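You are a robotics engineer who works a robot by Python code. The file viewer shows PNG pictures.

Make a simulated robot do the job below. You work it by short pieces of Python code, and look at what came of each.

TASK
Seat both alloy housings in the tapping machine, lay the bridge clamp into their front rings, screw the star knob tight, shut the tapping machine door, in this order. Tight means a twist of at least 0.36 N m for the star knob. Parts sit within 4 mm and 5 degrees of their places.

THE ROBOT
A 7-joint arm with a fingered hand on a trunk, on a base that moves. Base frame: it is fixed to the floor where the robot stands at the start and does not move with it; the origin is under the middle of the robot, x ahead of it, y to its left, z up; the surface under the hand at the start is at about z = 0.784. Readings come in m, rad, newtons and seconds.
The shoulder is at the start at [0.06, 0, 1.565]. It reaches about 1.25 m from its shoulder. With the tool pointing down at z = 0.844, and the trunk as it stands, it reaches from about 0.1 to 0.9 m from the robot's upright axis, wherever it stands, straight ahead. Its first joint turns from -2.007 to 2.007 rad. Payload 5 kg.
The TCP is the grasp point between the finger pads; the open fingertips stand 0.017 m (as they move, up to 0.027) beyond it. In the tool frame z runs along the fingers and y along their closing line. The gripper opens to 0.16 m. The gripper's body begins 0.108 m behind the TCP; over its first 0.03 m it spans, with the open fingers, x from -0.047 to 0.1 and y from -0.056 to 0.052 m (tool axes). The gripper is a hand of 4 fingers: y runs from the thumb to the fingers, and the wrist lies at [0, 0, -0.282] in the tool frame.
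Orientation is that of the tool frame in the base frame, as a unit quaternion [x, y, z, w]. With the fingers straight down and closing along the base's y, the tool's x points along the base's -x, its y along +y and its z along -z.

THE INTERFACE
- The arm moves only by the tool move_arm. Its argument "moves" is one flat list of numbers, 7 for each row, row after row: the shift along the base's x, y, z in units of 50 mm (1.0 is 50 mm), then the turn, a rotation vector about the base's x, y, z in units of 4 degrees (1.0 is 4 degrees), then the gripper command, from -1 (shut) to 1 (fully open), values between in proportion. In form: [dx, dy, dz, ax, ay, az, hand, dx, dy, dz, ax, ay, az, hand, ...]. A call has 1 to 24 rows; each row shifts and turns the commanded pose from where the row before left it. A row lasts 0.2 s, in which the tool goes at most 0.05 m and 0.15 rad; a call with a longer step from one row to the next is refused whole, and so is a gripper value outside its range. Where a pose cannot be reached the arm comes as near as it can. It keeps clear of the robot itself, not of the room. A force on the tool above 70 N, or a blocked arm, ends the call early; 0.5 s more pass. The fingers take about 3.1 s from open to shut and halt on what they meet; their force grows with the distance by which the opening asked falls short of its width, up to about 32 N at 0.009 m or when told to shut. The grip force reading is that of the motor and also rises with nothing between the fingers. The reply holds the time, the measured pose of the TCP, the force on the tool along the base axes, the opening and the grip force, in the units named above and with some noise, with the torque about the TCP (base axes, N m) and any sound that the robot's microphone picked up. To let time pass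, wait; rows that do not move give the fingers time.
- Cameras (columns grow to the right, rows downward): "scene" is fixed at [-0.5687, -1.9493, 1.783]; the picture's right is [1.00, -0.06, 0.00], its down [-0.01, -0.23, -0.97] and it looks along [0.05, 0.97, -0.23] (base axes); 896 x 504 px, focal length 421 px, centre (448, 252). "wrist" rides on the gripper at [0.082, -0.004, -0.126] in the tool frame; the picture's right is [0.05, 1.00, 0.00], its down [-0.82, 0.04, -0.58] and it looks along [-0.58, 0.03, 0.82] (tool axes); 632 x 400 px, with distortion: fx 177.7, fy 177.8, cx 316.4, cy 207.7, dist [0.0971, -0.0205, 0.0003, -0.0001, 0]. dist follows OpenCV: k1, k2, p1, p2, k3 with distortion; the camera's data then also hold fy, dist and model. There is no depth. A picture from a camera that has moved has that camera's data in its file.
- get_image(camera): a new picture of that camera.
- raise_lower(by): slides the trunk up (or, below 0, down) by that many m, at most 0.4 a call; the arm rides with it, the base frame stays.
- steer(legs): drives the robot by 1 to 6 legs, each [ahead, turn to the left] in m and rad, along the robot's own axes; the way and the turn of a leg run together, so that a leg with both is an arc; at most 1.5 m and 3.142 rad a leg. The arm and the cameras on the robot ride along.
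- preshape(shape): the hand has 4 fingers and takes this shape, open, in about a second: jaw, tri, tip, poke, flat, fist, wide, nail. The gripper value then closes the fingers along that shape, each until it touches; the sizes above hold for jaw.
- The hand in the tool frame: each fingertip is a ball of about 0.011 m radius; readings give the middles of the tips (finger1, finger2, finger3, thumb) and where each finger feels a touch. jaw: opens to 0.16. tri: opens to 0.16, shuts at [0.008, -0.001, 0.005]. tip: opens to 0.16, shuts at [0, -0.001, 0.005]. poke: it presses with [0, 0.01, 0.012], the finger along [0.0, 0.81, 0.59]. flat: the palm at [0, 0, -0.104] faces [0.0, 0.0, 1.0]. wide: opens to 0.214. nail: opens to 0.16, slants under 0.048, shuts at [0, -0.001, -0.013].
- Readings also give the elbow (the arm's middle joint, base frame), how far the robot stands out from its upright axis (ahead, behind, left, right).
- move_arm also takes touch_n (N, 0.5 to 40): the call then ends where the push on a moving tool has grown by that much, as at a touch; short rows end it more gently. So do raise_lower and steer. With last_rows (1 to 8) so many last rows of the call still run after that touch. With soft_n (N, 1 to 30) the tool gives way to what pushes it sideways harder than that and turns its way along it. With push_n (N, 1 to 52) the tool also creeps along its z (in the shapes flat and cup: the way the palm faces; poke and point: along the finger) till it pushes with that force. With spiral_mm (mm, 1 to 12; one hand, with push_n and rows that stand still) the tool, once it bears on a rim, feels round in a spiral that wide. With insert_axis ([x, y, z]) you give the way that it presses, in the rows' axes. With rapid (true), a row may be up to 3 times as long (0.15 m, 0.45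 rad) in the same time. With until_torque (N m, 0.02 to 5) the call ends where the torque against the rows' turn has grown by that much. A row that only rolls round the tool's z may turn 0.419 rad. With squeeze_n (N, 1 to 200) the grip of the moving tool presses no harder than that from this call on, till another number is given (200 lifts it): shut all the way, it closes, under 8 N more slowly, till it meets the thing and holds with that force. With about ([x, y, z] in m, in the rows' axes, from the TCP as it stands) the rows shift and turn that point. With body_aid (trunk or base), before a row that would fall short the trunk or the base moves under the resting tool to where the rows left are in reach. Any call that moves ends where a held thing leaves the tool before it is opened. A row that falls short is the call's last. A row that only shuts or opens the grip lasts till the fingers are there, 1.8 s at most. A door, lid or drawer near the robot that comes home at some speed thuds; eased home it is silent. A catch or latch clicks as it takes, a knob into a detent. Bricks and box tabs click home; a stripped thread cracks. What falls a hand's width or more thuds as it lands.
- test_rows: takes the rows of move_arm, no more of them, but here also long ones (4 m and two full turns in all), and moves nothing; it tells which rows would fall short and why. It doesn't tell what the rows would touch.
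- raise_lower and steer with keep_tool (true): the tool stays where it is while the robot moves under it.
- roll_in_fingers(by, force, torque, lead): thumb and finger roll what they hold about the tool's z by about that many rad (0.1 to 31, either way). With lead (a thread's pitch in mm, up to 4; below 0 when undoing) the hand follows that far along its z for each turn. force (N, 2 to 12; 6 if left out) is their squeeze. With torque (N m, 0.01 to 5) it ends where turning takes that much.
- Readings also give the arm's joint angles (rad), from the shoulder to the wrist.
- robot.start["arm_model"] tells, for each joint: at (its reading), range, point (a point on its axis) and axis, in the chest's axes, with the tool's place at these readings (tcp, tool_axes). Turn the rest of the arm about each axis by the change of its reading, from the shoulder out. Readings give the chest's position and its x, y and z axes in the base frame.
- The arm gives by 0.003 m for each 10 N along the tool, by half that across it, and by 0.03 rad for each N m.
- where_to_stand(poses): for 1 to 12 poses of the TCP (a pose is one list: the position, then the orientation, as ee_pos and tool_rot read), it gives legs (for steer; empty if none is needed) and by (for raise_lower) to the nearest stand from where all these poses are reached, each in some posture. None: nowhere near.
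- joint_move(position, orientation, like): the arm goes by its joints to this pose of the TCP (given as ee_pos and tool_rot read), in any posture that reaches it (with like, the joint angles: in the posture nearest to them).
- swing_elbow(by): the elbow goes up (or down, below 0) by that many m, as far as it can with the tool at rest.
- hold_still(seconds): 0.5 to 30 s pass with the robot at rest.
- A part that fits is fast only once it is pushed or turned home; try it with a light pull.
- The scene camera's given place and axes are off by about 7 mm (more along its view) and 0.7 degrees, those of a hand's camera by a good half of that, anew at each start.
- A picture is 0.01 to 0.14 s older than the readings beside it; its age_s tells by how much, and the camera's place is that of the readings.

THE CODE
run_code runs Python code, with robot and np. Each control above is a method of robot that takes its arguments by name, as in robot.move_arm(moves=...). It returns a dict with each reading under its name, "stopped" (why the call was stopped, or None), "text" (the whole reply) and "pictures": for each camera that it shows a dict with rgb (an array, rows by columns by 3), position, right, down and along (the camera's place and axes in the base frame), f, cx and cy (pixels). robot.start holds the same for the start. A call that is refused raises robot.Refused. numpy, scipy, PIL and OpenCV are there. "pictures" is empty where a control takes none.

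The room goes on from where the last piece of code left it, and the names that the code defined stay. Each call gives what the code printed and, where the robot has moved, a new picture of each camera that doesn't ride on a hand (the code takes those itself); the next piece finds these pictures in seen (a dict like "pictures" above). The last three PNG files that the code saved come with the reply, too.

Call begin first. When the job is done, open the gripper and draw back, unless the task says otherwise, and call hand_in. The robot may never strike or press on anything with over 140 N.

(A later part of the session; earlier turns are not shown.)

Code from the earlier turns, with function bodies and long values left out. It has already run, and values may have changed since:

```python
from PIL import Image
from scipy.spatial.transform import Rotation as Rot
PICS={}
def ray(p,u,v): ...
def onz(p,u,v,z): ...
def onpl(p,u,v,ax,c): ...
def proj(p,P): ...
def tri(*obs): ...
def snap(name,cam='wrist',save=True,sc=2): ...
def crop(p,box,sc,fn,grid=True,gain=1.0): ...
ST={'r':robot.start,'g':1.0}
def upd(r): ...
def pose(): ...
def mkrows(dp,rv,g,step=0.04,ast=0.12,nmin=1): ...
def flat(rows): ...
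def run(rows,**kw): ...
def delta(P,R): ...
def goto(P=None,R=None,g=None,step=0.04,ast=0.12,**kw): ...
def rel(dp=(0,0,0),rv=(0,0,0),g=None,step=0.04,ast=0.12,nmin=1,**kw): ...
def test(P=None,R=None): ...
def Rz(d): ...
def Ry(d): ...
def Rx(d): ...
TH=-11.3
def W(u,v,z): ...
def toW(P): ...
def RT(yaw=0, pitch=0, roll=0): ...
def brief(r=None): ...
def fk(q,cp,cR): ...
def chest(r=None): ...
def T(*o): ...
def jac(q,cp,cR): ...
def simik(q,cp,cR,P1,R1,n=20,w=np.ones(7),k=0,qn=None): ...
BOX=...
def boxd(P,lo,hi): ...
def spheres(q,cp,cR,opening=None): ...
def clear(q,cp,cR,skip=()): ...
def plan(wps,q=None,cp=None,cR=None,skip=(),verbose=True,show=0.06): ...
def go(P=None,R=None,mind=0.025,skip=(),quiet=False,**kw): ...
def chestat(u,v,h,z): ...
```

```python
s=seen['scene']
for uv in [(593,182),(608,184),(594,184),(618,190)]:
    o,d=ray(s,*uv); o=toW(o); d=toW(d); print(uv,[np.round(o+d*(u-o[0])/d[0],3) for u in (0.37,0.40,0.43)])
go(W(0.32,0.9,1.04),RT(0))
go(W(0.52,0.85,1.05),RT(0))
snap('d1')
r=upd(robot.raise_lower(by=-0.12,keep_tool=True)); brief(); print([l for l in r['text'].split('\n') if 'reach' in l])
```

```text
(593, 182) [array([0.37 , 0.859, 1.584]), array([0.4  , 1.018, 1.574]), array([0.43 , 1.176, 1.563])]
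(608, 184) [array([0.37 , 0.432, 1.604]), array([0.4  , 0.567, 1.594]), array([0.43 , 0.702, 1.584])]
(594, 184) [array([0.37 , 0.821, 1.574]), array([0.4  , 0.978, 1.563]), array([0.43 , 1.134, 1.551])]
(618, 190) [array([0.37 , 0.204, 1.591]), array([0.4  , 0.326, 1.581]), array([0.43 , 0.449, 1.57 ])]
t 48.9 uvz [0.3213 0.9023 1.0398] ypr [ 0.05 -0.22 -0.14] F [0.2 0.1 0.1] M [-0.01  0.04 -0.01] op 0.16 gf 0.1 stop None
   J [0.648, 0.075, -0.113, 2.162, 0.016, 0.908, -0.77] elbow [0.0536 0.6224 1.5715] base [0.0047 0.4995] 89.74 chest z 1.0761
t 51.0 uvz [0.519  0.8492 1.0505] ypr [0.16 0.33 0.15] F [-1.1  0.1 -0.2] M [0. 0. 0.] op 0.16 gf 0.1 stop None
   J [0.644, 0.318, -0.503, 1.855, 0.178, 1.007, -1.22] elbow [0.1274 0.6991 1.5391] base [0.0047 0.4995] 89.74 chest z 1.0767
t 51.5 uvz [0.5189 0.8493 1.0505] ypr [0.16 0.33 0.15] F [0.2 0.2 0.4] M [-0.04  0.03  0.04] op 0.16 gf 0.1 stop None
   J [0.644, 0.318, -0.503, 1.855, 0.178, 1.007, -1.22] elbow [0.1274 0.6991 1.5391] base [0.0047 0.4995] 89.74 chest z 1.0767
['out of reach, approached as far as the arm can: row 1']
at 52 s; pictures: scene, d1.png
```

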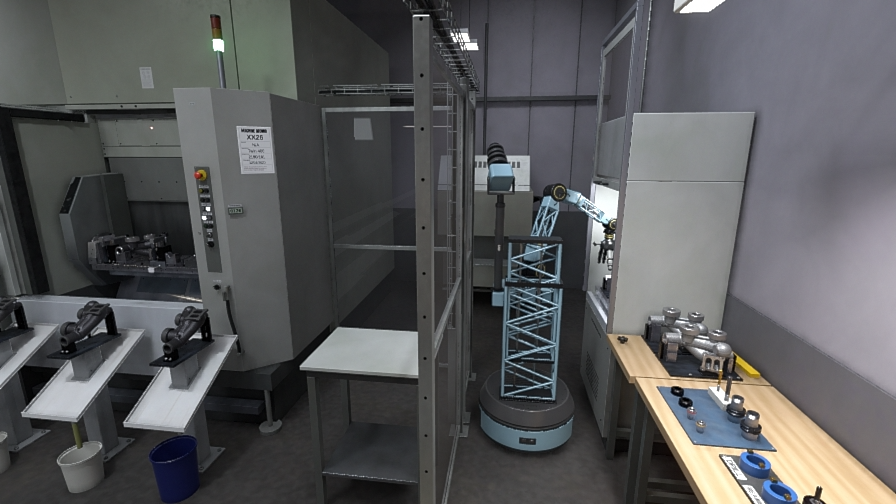

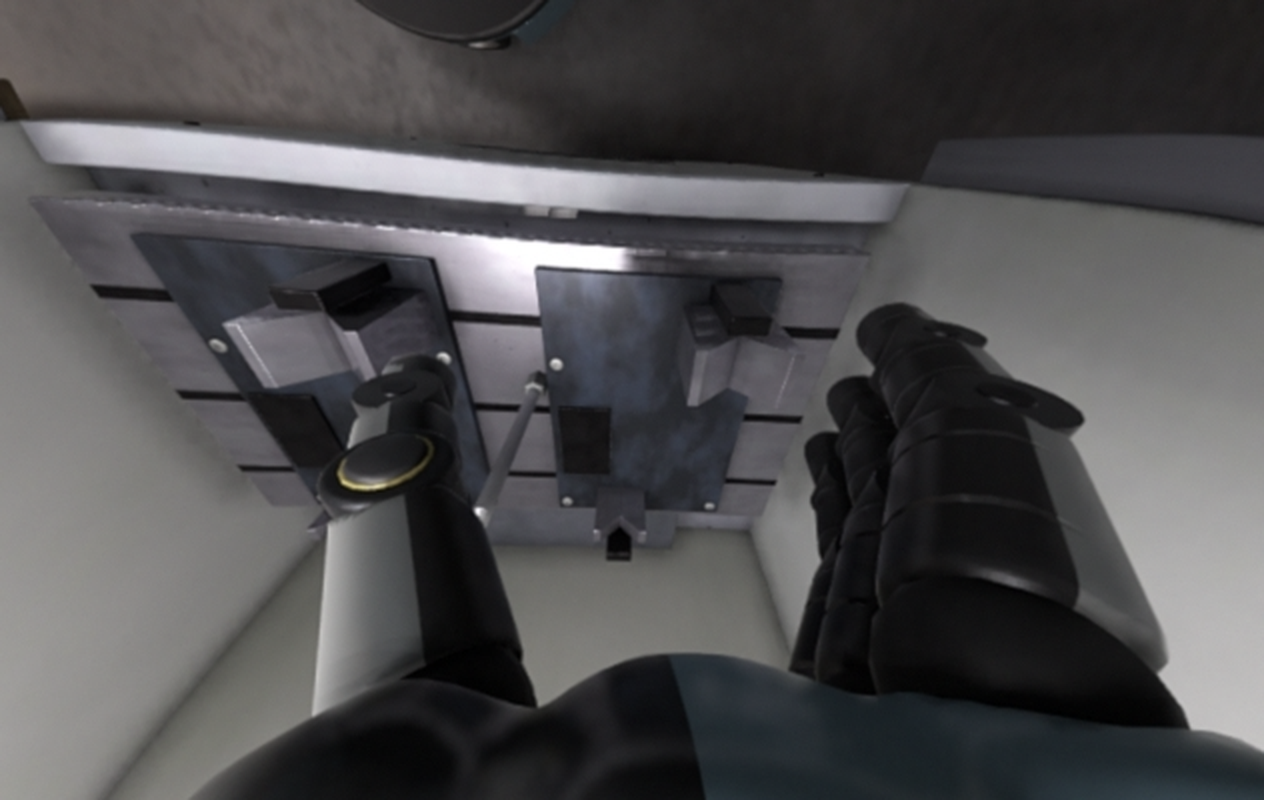

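```python
def basepose():
    b=ST['r']['robot x, y, heading']; P=toW([b[0],b[1],0]); return P[0],P[1],np.degrees(b[2])-TH,ST['r']['chest position'][2]
def plan_base(b0,b1,q,keep,skip=(),n=20,show=0.08):
    b0=np.array(b0,float);b1=np.array(b1,float); q=np.array(q,float)
    P,R,_,_=fk(q,*chestat(*b0)); m={}
    for i in range(1,n+1):
        c=chestat(*(b0+(b1-b0)*i/n))
        if keep: q=simik(q,*c,P,R,2)[-1]
        for k,d in clear(q,*c,skip).items(): m[k]=min(m.get(k,9),d)
    P,R,pts,_=fk(q,*c)
    print(' base',np.round(b1,2),'tcp',np.round(toW(P),3),'q',np.round(q,2),'elb',np.round(toW(pts[3]),2),{k:round(float(d),3) for k,d in sorted(m.items(),key=lambda x:x[1])[:4] if d<show})
    return min(m.values()),q
BOX['handle']=([0.375,0.55,1.57],[0.48,0.9,1.63])
b=basepose(); print(b)
w,q=plan_base(b,(b[0],b[1],30,b[3]),ST['r']['joint angles'],True)
w,q=plan_base((b[0],b[1],30,b[3]),(b[0],b[1],30,0.95),q,True)
plan([(W(0.55,0.75,1.14),RT(0)),(W(0.66,0.6,1.12),RT(0)),(W(0.66,0.88,1.12),RT(0))],q,*chestat(b[0],b[1],30,0.95))
```

```text
(np.float64(0.004714932580860926), np.float64(0.49950698634829716), np.float64(89.7379221534097), 1.0767)
 base [ 0.    0.5  30.    1.08] tcp [0.526 0.847 1.05 ] q [-0.09  0.24 -0.02  1.93  0.    0.97 -0.97] elb [0.19 0.62 1.55] {('fore', 'handle'): 0.038, ('fore', 'door'): 0.066}
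 base [ 0.    0.5  30.    0.95] tcp [0.526 0.847 1.05 ] q [-0.09  0.14 -0.02  1.75  0.    1.24 -0.97] elb [0.15 0.59 1.44] {('fore', 'handle'): 0.041, ('fore', 'door'): 0.07}
 plan [0.55 0.75 1.14] q [ 0.01  0.07 -0.1   1.64  0.01  1.43 -1.16] elb [0.13 0.56 1.44] err 0.000 lim 0.38 {}
 plan [0.66 0.6  1.12] q [ 0.22  0.21 -0.23  1.52  0.05  1.42 -1.5 ] elb [0.2  0.56 1.43] err 0.000 lim 0.39 {('fing', 'stud'): 0.044}
 plan [0.66 0.88 1.12] q [-0.07  0.4  -0.1   1.24  0.04  1.5  -1.07] elb [0.25 0.66 1.39] err 0.000 lim 0.51 {('fing', 'stud'): 0.035, ('thumb', 'stud'): 0.041}
at 52 s; pictures: none, as the robot has not moved
```

```python
def odd(r):
    keys=('clock','ee_pos','tool_rot','ft_force','moment','opening','gripper_force','shape','fingertips','joint angles','elbow','trunk travel','robot x','stands out','chest ')
    L=[l for l in r['text'].split('\n') if not l.startswith(keys) and not l.startswith('stops so far')]
    if L: print('   >>',L)
r=upd(robot.steer(legs=[[0,np.radians(-59.7)]],keep_tool=True)); brief(); odd(r)
if not r['stopped']:
    r=upd(robot.raise_lower(by=-0.11,keep_tool=True)); brief(); odd(r)
```

```text
t 60.5 uvz [0.5186 0.8497 1.0497] ypr [ 0.05  0.24 -0.09] F [ 0.1 -0.6  0. ] M [-0.03 -0.02 -0.02] op 0.16 gf 0.1 stop None
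   J [-0.101, 0.234, -0.031, 1.927, 0.007, 0.977, -0.976] elbow [0.1816 0.6163 1.5556] base [-0.0011  0.4973] 30.38 chest z 1.0766
t 62.5 uvz [0.5179 0.849  1.05  ] ypr [0.05 0.23 0.02] F [-0.7  0.3  0.5] M [-0.01 -0.    0.01] op 0.16 gf 0.1 stop None
   J [-0.105, 0.15, -0.035, 1.78, 0.005, 1.206, -0.972] elbow [0.1483 0.5961 1.4544] base [-0.0011  0.4973] 30.38 chest z 0.9684
at 63 s; pictures: scene
```

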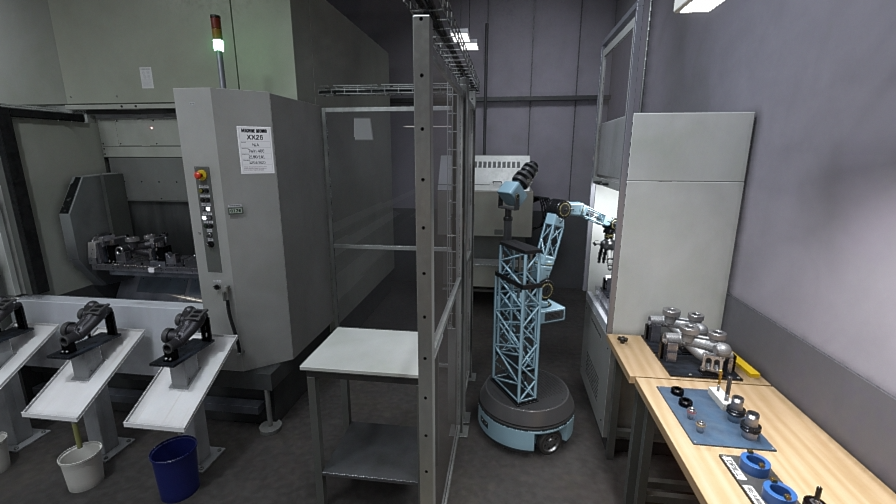

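```python
go(W(0.56,0.85,1.12),RT(0)); 
go(W(0.66,0.87,1.11),RT(0)); snap('d2')
go(W(0.66,0.75,1.12),RT(0)); snap('d3')
go(W(0.66,0.57,1.11),RT(0)); snap('d4');
```

```text
t 64.2 uvz [0.5596 0.8487 1.1191] ypr [ 0.05  0.24 -0.09] F [-0.2 -0.  -0.1] M [-0.02 -0.01  0.02] op 0.16 gf 0.0 stop None
   J [-0.073, 0.194, -0.047, 1.578, 0.009, 1.367, -1.016] elbow [0.166  0.6032 1.4475] base [-0.0011  0.4973] 30.38 chest z 0.9686
t 65.3 uvz [0.6595 0.8695 1.1106] ypr [ 0.05 -0.46 -0.04] F [-0.5 -0.1 -0.8] M [-0.02 -0.02  0.01] op 0.16 gf 0.1 stop None
   J [-0.019, 0.405, -0.058, 1.3, 0.026, 1.443, -1.079] elbow [0.2557 0.6481 1.4123] base [-0.0011  0.4972] 30.38 chest z 0.9686
t 66.3 uvz [0.66   0.7506 1.1178] ypr [ 0.16 -0.14  0.22] F [-0.5  0.1 -0.5] M [-0.    0.01 -0.02] op 0.16 gf 0.0 stop None
   J [0.112, 0.293, -0.094, 1.445, 0.033, 1.403, -1.25] elbow [0.2242 0.603  1.4341] base [-0.0011  0.4973] 30.38 chest z 0.9686
t 67.7 uvz [0.6608 0.5703 1.1127] ypr [-0.41  0.43  0.27] F [-0.5  0.1  0.5] M [-0.05 -0.01  0.02] op 0.16 gf 0.2 stop None
   J [0.314, 0.216, -0.182, 1.566, 0.045, 1.356, -1.534] elbow [0.1978 0.5503 1.4457] base [-0.0011  0.4973] 30.38 chest z 0.9686
at 68 s; pictures: scene, d2.png, d3.png, d4.png
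```

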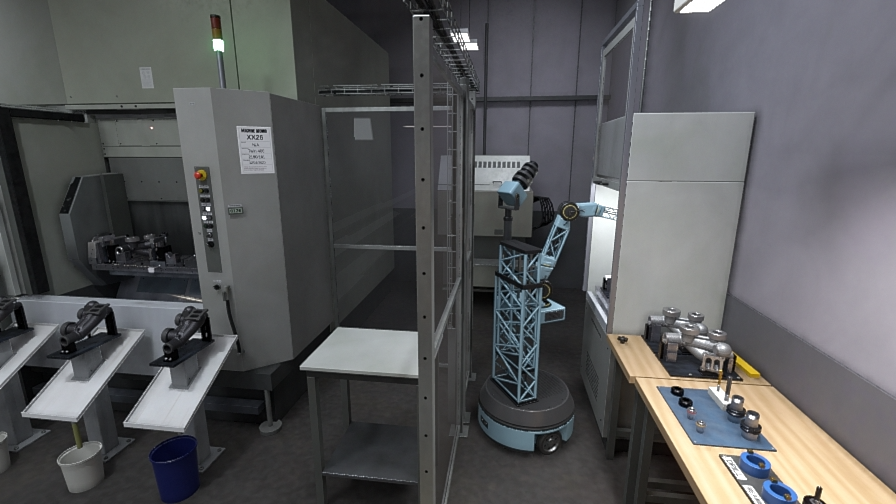

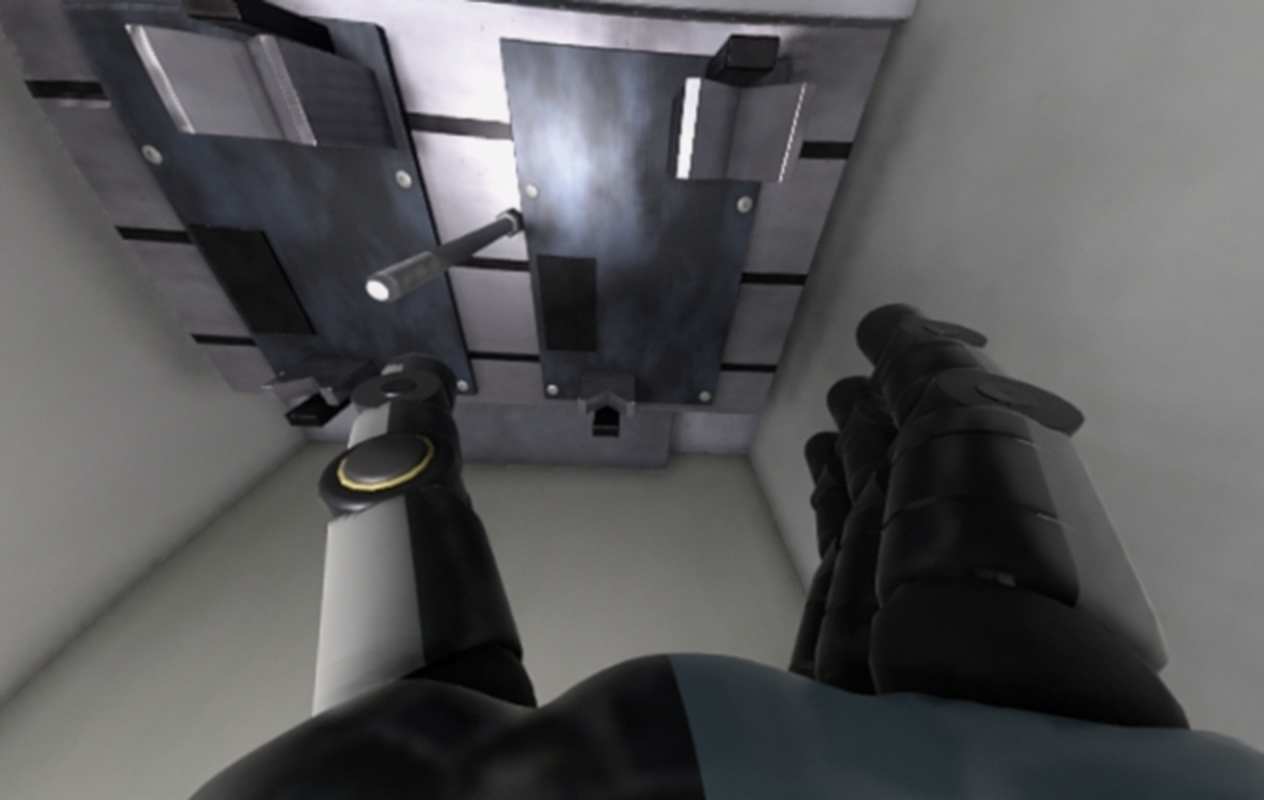

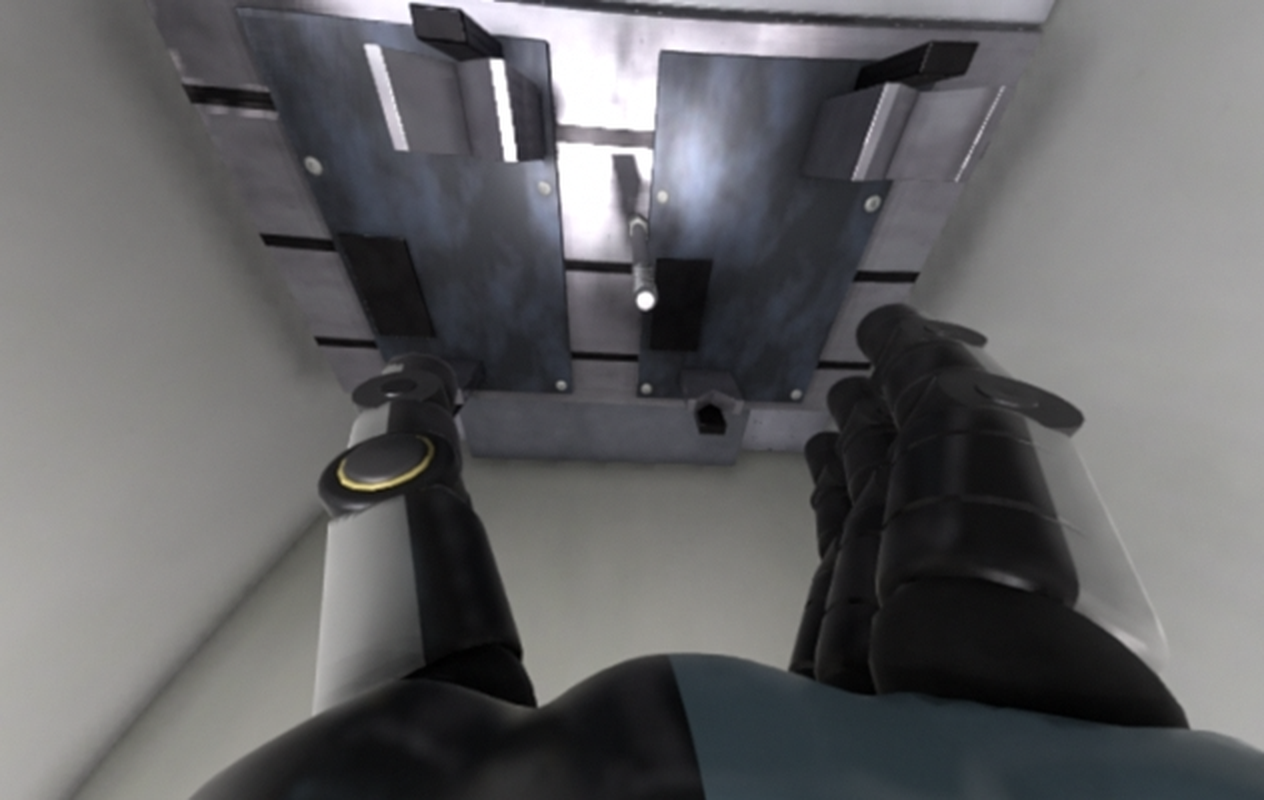

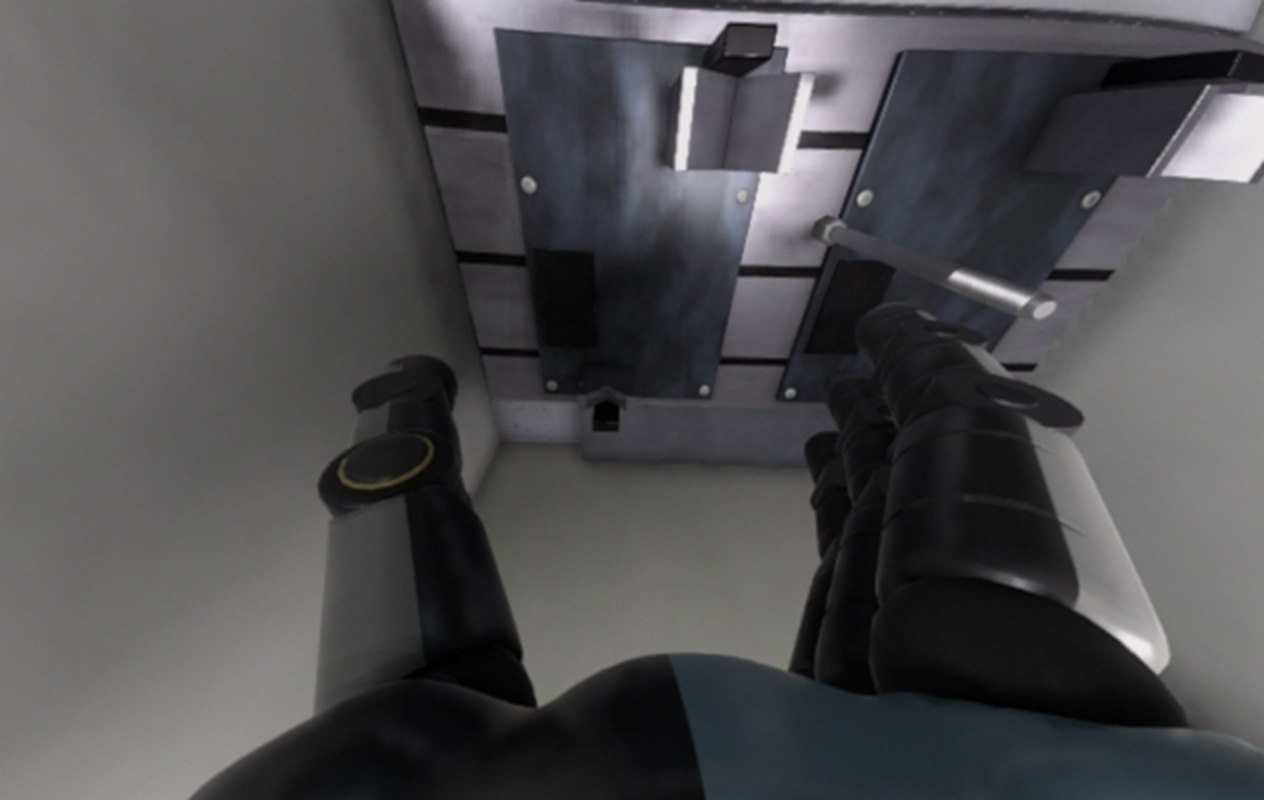

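```python
go(W(0.66,0.66,1.125),RT(0),quiet=True)
go(W(0.66,0.72,1.125),RT(80)); snap('d5')
go(W(0.68,0.72,1.125),RT(-75)); snap('d6')
go(W(0.66,0.72,1.12),RT(0,-15)); snap('d7');
```

```text
t 71.5 uvz [0.6602 0.72   1.1258] ypr [80.11 -0.06  0.32] F [ 0.3 -0.5  0. ] M [-0.01  0.01 -0.01] op 0.16 gf 0.1 stop None
   J [0.293, 0.278, 0.091, 1.452, -0.024, 1.419, -2.644] elbow [0.2221 0.5733 1.4366] base [-0.0011  0.4973] 30.38 chest z 0.9686
t 76.5 uvz [0.6794 0.7209 1.1247] ypr [-75.21   0.08   0.08] F [-0.1 -0.   0.1] M [-0.01 -0.04  0.  ] op 0.16 gf 0.0 stop None
   J [0.005, 0.321, -0.305, 1.403, 0.094, 1.433, -0.038] elbow [0.2295 0.6162 1.4271] base [-0.0011  0.4973] 30.38 chest z 0.9673
t 79.3 uvz [0.6592 0.7164 1.1213] ypr [  0.4  -15.1   -0.17] F [-0.9 -0.2 -0.3] M [ 0.02  0.02 -0.01] op 0.16 gf 0.0 stop None
   J [0.19, 0.424, -0.103, 1.265, 0.103, 1.71, -1.335] elbow [0.285  0.6057 1.4034] base [-0.0011  0.4973] 30.38 chest z 0.967
at 79 s; pictures: scene, d5.png, d6.png, d7.png
```

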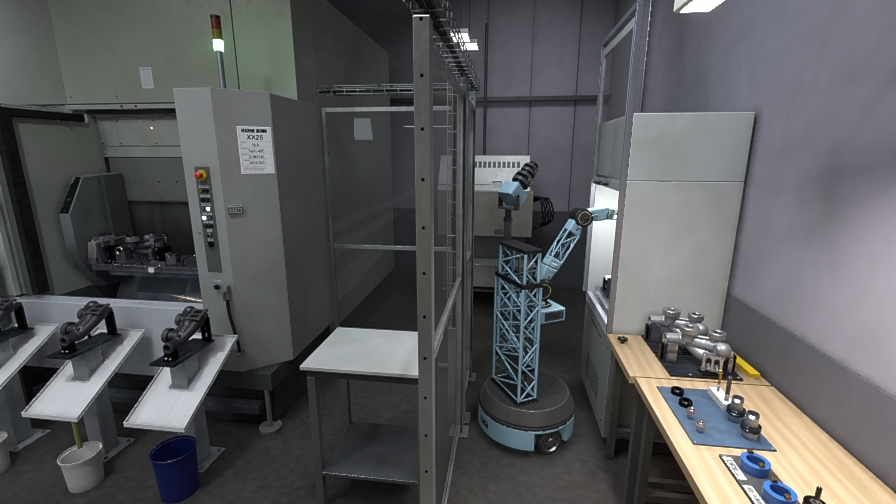

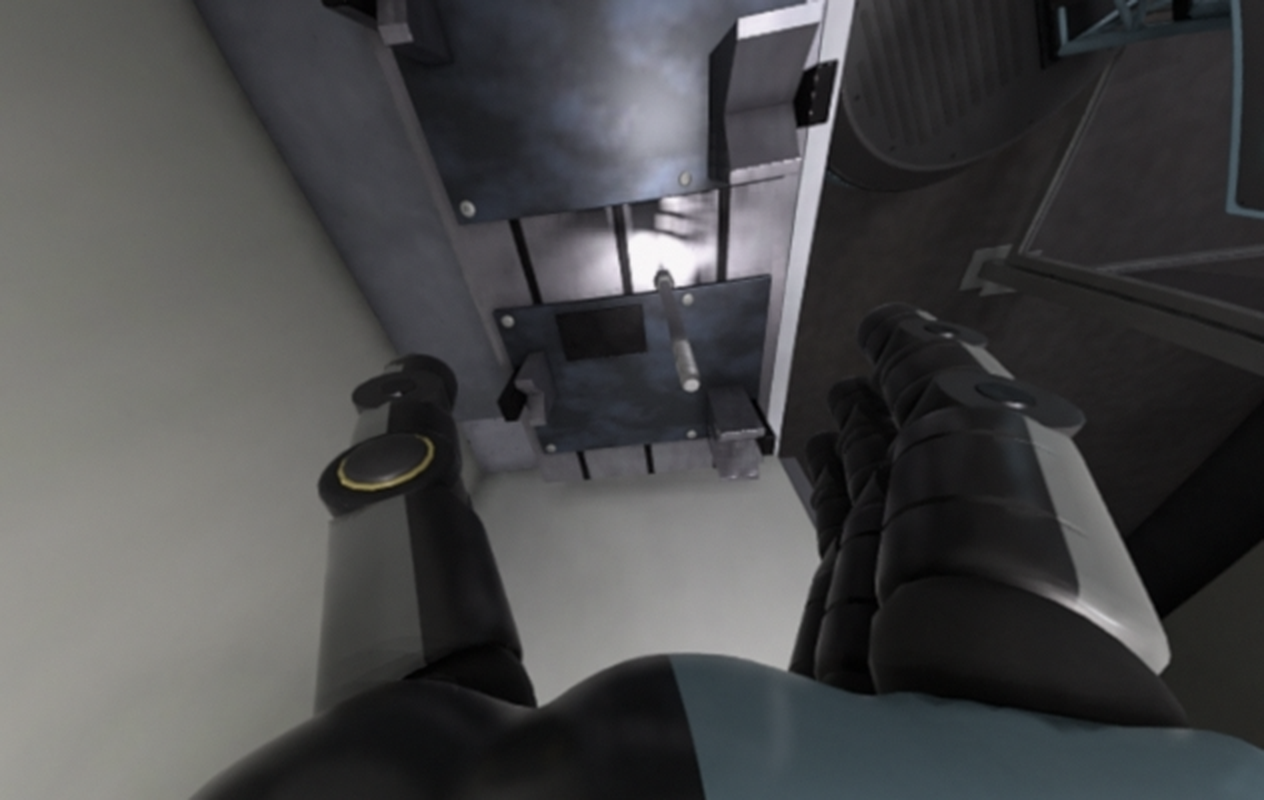

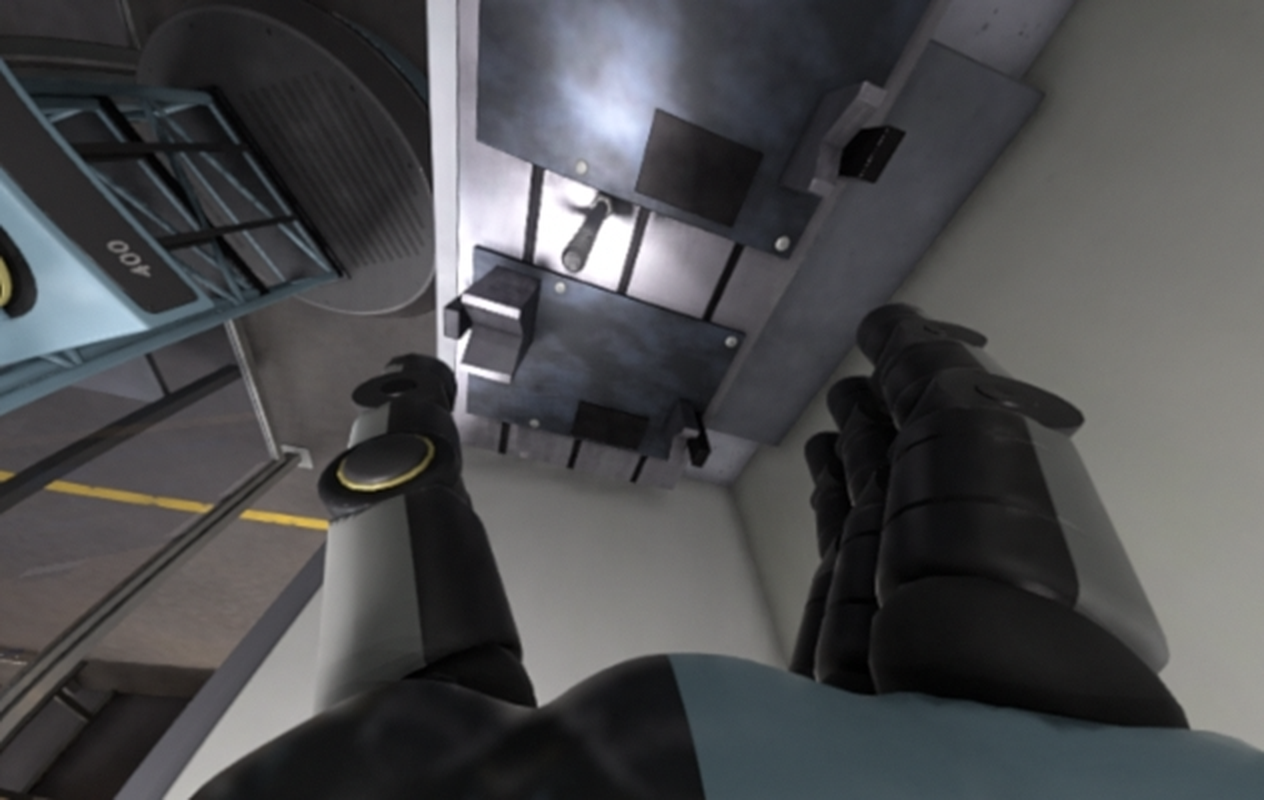

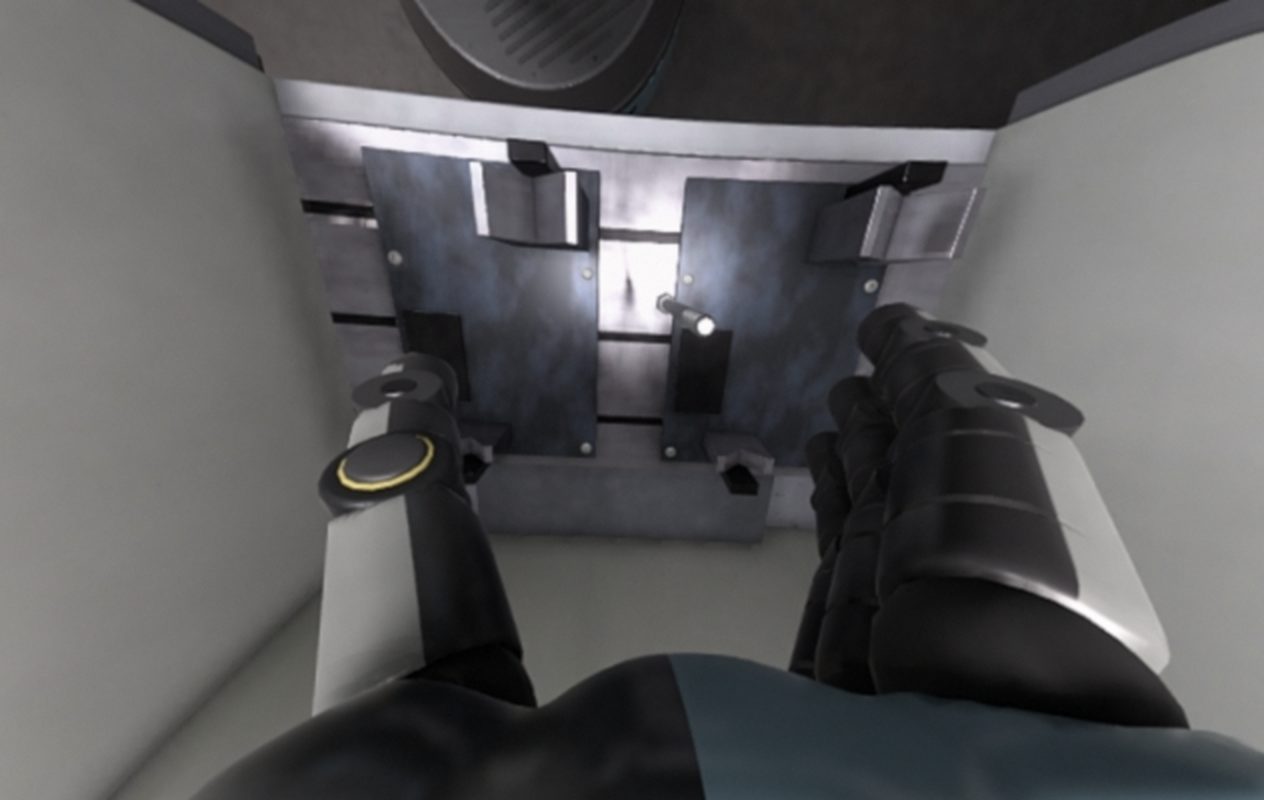

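```python
from scipy.optimize import least_squares
OBS=[]
def cen(n,u2,v2,rad=5):
    g=PICS[n]['rgb'].astype(float).mean(2); u,v=u2/2-.25,v2/2-.25
    for it in range(3):
        x0,y0=int(round(u)),int(round(v)); ys,xs=np.mgrid[y0-rad-2:y0+rad+3,x0-rad-2:x0+rad+3]
        w=g[ys,xs]; d=np.hypot(xs-u,ys-v); hi=np.median(w[d<1.6]); lo=np.median(w[(d>rad-0.5)&(d<rad+1)])
        if hi-lo<25: return u2/2-.25,v2/2-.25
        m=np.clip((w-lo)/(hi-lo)*2-0.5,0,1)*(d<rad); u,v=(m*xs).sum()/m.sum(),(m*ys).sum()/m.sum()
    if np.hypot(u-u2/2+.25,v-v2/2+.25)>1.2: return u2/2-.25,v2/2-.25
    return u,v
def add(n,**k):
    for f,uv in k.items(): OBS.append((n,f,*cen(n,*uv)))
add('d1',M1a=(217,346),M2a=(556,364),M2c=(567,501),M2d=(709,506))
add('d2',M1a=(152,154),M1b=(403,179),M2a=(531,190),M2b=(744,204),M2c=(552,389),M2d=(705,397),stud=(377,290))
add('d3',M1a=(313,165),M1b=(544,187),M1d=(561,385),M2a=(662,197),M2b=(872,203),M2c=(646,388),M2d=(796,394),stud=(645,299))
add('d4',M1a=(528,184),M1b=(742,196),M1c=(552,385),M1d=(704,390),M2a=(865,198),M2b=(1091,200),M2c=(790,393),stud=(1043,309))
add('d5',M1b=(685,178),M1d=(467,208),M2a=(687,299),M2c=(507,321),M2b=(691,434),M2d=(550,448),stud=(690,384))
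add('d6',M2a=(581,167),M2c=(782,243),M1b=(560,288),M1d=(731,341),M1a=(534,423),stud=(572,261))
add('d7',M1a=(394,258),M1b=(587,273),M1d=(586,448),M2a=(687,279),M2b=(870,286),M2c=(669,452),stud=(705,325))
add('a1',B1a=(567,302),B2a=(718,311),B2c=(696,420),B1d=(676,420))
add('a2',B1a=(508,114),B2a=(727,131),B1d=(670,322),B2c=(695,323))
add('a3',B1b=(578,121),B2a=(614,124),B1d=(584,316),B2d=(744,325))
add('a4',B1a=(435,220),B1b=(598,235),B2a=(628,237),B1d=(599,379),B2d=(741,385))
add('a5',B1a=(578,220),B2a=(766,233),B1d=(704,380),B2c=(728,381))
def corr(p,x):
    Rc=np.array([p['right'],p['down'],p['along']]).T
    Rn=Rc@Rot.from_rotvec(x[3:6]).as_matrix(); q=dict(p); q['position']=np.array(p['position'])+Rc@x[:3]
    q['right'],q['down'],q['along']=Rn.T; return q
def bundle(OBS,fit=True,x0=np.zeros(6)):
    F=sorted({o[1] for o in OBS}); N=sorted({o[0] for o in OBS})
    X0=np.array([tri(*[(PICS[o[0]],o[2],o[3]) for o in OBS if o[1]==f])[0] for f in F])
    def res(x):
        X=x[6:6+3*len(F)].reshape(-1,3); D=x[6+3*len(F):].reshape(-1,6); C={n:corr(PICS[n],x[:6]+D[i]) for i,n in enumerate(N)}
        r=[(proj(C[n],X[F.index(f)])[0]-[u,v])/0.3 for n,f,u,v in OBS]
        return np.r_[np.ravel(r),x[:3]/0.004,x[3:6]/0.007,(D/[.0003,.0003,.0003,.0007,.0007,.0007]).ravel()]
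    s=least_squares(res,np.r_[x0,X0.ravel(),np.zeros(6*len(N))],loss='soft_l1',x_scale=1e-3)
    sd=np.sqrt(np.diag(np.linalg.inv(s.jac.T@s.jac)))
    print('cam',s.x[:6],'sd',sd[:6],'rms px',0.3*np.sqrt(np.mean(s.fun[:2*len(OBS)]**2)))
    return s.x[:6],{f:toW(s.x[6+3*i:9+3*i]) for i,f in enumerate(F)}
CAL,FE=bundle(OBS)
for f,X in FE.items(): print(f,X)
```

```text
cam [-0.0052  0.0019 -0.0026 -0.0038  0.      0.0032] sd [0.0004 0.0011 0.0016 0.0014 0.0014 0.0015] rms px 0.2171763102643155
B1a [ 0.6901 -0.1329  0.7972]
B1b [0.6912 0.0584 0.8008]
B1d [0.8948 0.0578 0.7979]
B2a [0.6909 0.0947 0.7965]
B2c [0.8952 0.0945 0.7967]
B2d [0.8933 0.2841 0.8004]
M1a [0.6083 0.4714 0.855 ]
M1b [0.6082 0.6633 0.8546]
M1c [0.6482 0.5342 1.1274]
M1d [0.8126 0.6632 0.8556]
M2a [0.6084 0.771  0.8552]
M2b [0.609  0.9624 0.8573]
M2c [0.8126 0.7707 0.8569]
M2d [0.8143 0.9627 0.8558]
stud [0.6338 0.7494 1.0736]
at 79 s; pictures: none, as the robot has not moved
```

```python
RAW={k:v for k,v in PICS.items() if 'dist' in v}
for k in RAW: PICS[k]=corr(RAW[k],CAL)
def snap(name,save=True,sc=2,n=1):
    ps=[robot.get_image(camera='wrist')['pictures']['wrist'] for _ in range(n)]
    p=dict(ps[-1]); 
    if n>1: p['rgb']=np.mean([q['rgb'] for q in ps],0).round().astype(np.uint8)
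    RAW[name]=p; p=corr(p,CAL); PICS[name]=p; p['ee']=pose()
    if save: Image.fromarray(p['rgb']).resize((632*sc,400*sc),Image.LANCZOS).save(name+'.png')
    return p
BOX['stud']=([0.626,0.7415,0.8],[0.642,0.7575,1.075]); BOX['mbase']=([0.45,0.31,0],[1.02,1.15,0.853])
go(W(0.52,0.78,1.12),RT(0))
def ttest(P,R):
    dp,rv=delta(P,R); rows=mkrows(dp,rv,ST['g'],0.01,0.05)[:24] if False else mkrows(dp,rv,ST['g'],max(0.01,np.linalg.norm(dp)/20),max(0.05,np.linalg.norm(rv)/20))
    r=robot.test_rows(moves=flat(rows)); print(len(rows),'rows:',r['text'].split('fingertips at')[0])
ttest(W(0.38,0.72,1.08),RT(0)); plan([(W(0.38,0.72,1.08),RT(0))])
for nm,o in {'front post top':[('d2',729,37),('d4',728,25),('d3',411,5)][:2],'V front R':[('d2',686,78),('d3',886,84)],'V front R1':[('d4',684,68),('d3',365,45)],'V rear R1':[('d4',675,170),('d3',396,150)],'V rear L1':[('d4',790,172),('d3',517,161)],'Vbottom1':[('d4',723,169),('d3',472,155)],
  'rear post':[('d2',592,435),('d3',699,433),('d7',729,493)],'pad':[('d2',538,256),('d3',657,259),('d6',636,190)],'pad2':[('d2',596,351),('d3',698,351),('d6',762,154)]}.items(): print(nm,*T(*o))
```

```text
t 80.6 uvz [0.5216 0.7813 1.119 ] ypr [0.05 0.09 0.24] F [ 0.4 -0.5 -0.9] M [-0.    0.06  0.01] op 0.16 gf 0.2 stop None
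   J [0.009, 0.059, -0.028, 1.737, 0.003, 1.342, -1.079] elbow [0.1161 0.5677 1.4611] base [-0.0011  0.4973] 30.38 chest z 0.9669
16 rows: would fall short: row 16 (row 16: the arm would meet the robot's body; short by 0.01 m and 0.0 rad; another posture of the arm reaches the last pose; with body_aid the robot looks for a place from which the rows are in reach)

 plan [0.38 0.72 1.08] q [-0.01 -0.23 -0.01  2.11 -0.    1.26 -1.04] elb [-0.01  0.49  1.46] err 0.000 lim 0.08 {}
front post top [ -3.3654   4.6129 -21.0738] [0.1433 0.1433]
V front R [0.5445 0.8893 0.9508] [0.0007 0.0007]
V front R1 [0.5442 0.5905 0.9513] [0.0011 0.0011]
V rear R1 [0.5893 0.5909 0.9517] [0.001 0.001]
V rear L1 [0.5886 0.6659 0.9518] [0.001 0.001]
Vbottom1 [0.5886 0.628  0.9237] [0.001 0.001]
rear post [0.8229 0.8273 0.9334] [0.0002 0.0014 0.0013]
pad [0.661  0.7708 0.858 ] [0.0007 0.0009 0.0007]
pad2 [0.7556 0.8265 0.8648] [0.0009 0.001  0.0009]
at 81 s; pictures: scene
```

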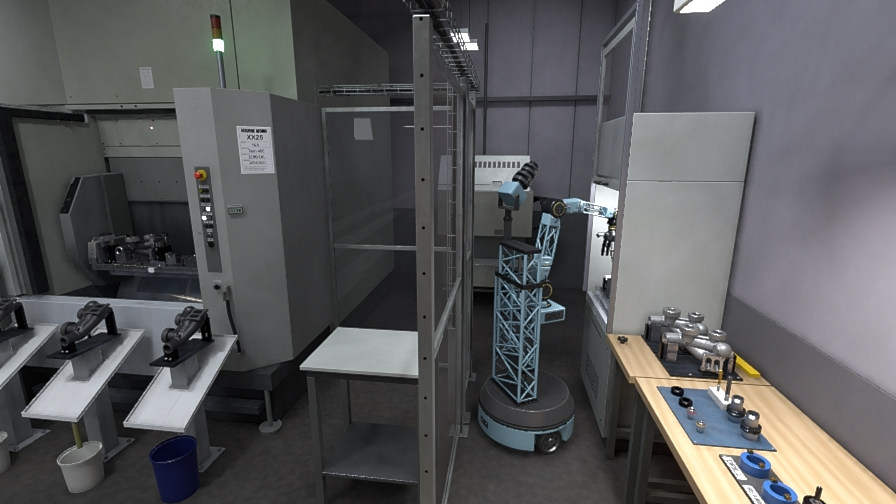

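```python
def steer(legs,**kw):
    r=upd(robot.steer(legs=legs,**kw)); odd(r)
    if r['stopped']: brief(); raise Exception('steer stopped')
    return r
def travel(v1,h1,u1=0.0,skip=(),mind=0.03,dry=False):
    u,v,h,z=basepose(); q=ST['r']['joint angles']
    hd=np.degrees(np.arctan2(v1-v,u1-u)); d=np.hypot(v1-v,u1-u)
    if v1<v: hd+=180; d=-d
    w=min(plan_base((u,v,h,z),(u,v,hd,z),q,False,skip)[0],plan_base((u,v,hd,z),(u1,v1,hd,z),q,False,skip)[0],plan_base((u1,v1,hd,z),(u1,v1,h1,z),q,False,skip)[0])
    if w<mind: raise Exception('too close')
    if dry: return
    steer([[0,np.radians(hd-h)]]); u,v,h,z=basepose()
    if abs(h-hd)>0.7: steer([[0,np.radians(hd-h)]])
    steer([[d,0]]); u,v,h,z=basepose(); steer([[0,np.radians(h1-h)]]); brief()
go(W(0.416,0.737,1.09),RT(0))
travel(-0.17,20)
```

```text
t 81.8 uvz [0.4151 0.7382 1.0896] ypr [-0.41 -0.    0.  ] F [-0.2  0.7  0. ] M [-0.01 -0.    0.01] op 0.16 gf 0.1 stop None
   J [-0.003, -0.155, -0.01, 2.025, -0.002, 1.271, -1.04] elbow [0.0236 0.5081 1.4681] base [-0.001   0.4974] 30.38 chest z 0.9669
 base [-0.    0.5  90.08  0.97] tcp [0.002 0.976 1.091] q [-0.   -0.16 -0.01  2.02 -0.    1.27 -1.04] elb [-0.    0.52  1.47] {}
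 base [ 0.   -0.17 90.08  0.97] tcp [0.003 0.309 1.091] q [-0.   -0.16 -0.01  2.02 -0.    1.27 -1.04] elb [ 0.   -0.14  1.47] {}
 base [ 0.   -0.17 20.    0.97] tcp [ 0.451 -0.01   1.091] q [-0.   -0.16 -0.01  2.02 -0.    1.27 -1.04] elb [ 0.02 -0.16  1.47] {('fing', 'mR'): 0.066}
t 92.3 uvz [ 0.4545 -0.0106  1.0883] ypr [-10.6   -0.25   0.07] F [ 0.3 -0.3  0.5] M [-0.01 -0.01 -0.02] op 0.16 gf 0.2 stop None
   J [-0.005, -0.154, -0.012, 2.025, 0.0, 1.272, -1.049] elbow [ 0.0266 -0.1627  1.4648] base [-0.0018 -0.1681] 19.49 chest z 0.9663
at 92 s; pictures: scene
```

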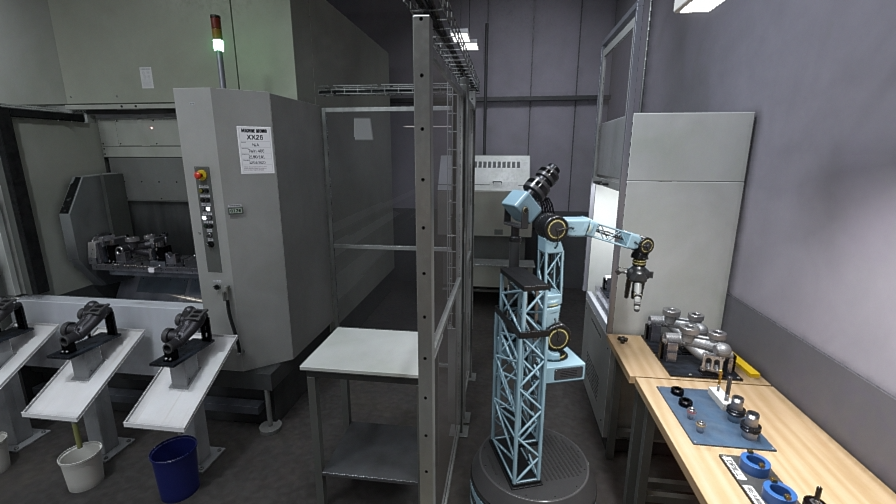

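```python
BOX['h1']=([0.60,-0.14,0.79],[0.90,0.07,0.98]); BOX['h2']=([0.60,0.09,0.79],[0.90,0.29,0.98]); BOX['tools']=([0.45,-0.55,0.78],[0.8,-0.2,0.95])
go(W(0.74,-0.03,1.07),RT(0,-12)); snap('e1',n=3)
go(W(0.76,-0.12,1.04),RT(80,0)); snap('e2',n=3)
go(W(0.76,0.0,1.07),RT(0,0),quiet=True)
go(W(0.76,0.06,1.04),RT(-90,0)); snap('e3',n=3);
```

```text
t 94.4 uvz [ 0.7394 -0.0324  1.0712] ypr [ -0.25 -11.86  -0.16] F [-0.6  0.3  0.8] M [-0.04 -0.07  0.02] op 0.16 gf 0.1 stop None
   J [0.14, 0.525, -0.073, 1.206, 0.063, 1.618, -1.435] elbow [ 0.3394 -0.0954  1.3778] base [-0.0018 -0.1682] 19.61 chest z 0.9663
t 97.1 uvz [ 0.7591 -0.1184  1.0394] ypr [80.27  0.22  0.12] F [-0.6  0.3 -0.5] M [ 0.03 -0.   -0.01] op 0.16 gf 0.2 stop None
   J [0.428, 0.433, 0.182, 1.41, -0.075, 1.306, -2.871] elbow [ 0.3063 -0.1632  1.4036] base [-0.0018 -0.1682] 19.61 chest z 0.9663
t 103.2 uvz [0.7587 0.0614 1.0414] ypr [-89.9    0.07   0.09] F [ 0.1  0.6 -0.2] M [-0.03  0.04  0.02] op 0.16 gf 0.1 stop None
   J [-0.157, 0.508, -0.323, 1.307, 0.157, 1.349, 0.18] elbow [ 0.3094 -0.0281  1.382 ] base [-0.0018 -0.1682] 19.61 chest z 0.966
at 103 s; pictures: scene, e1.png, e2.png, e3.png
```

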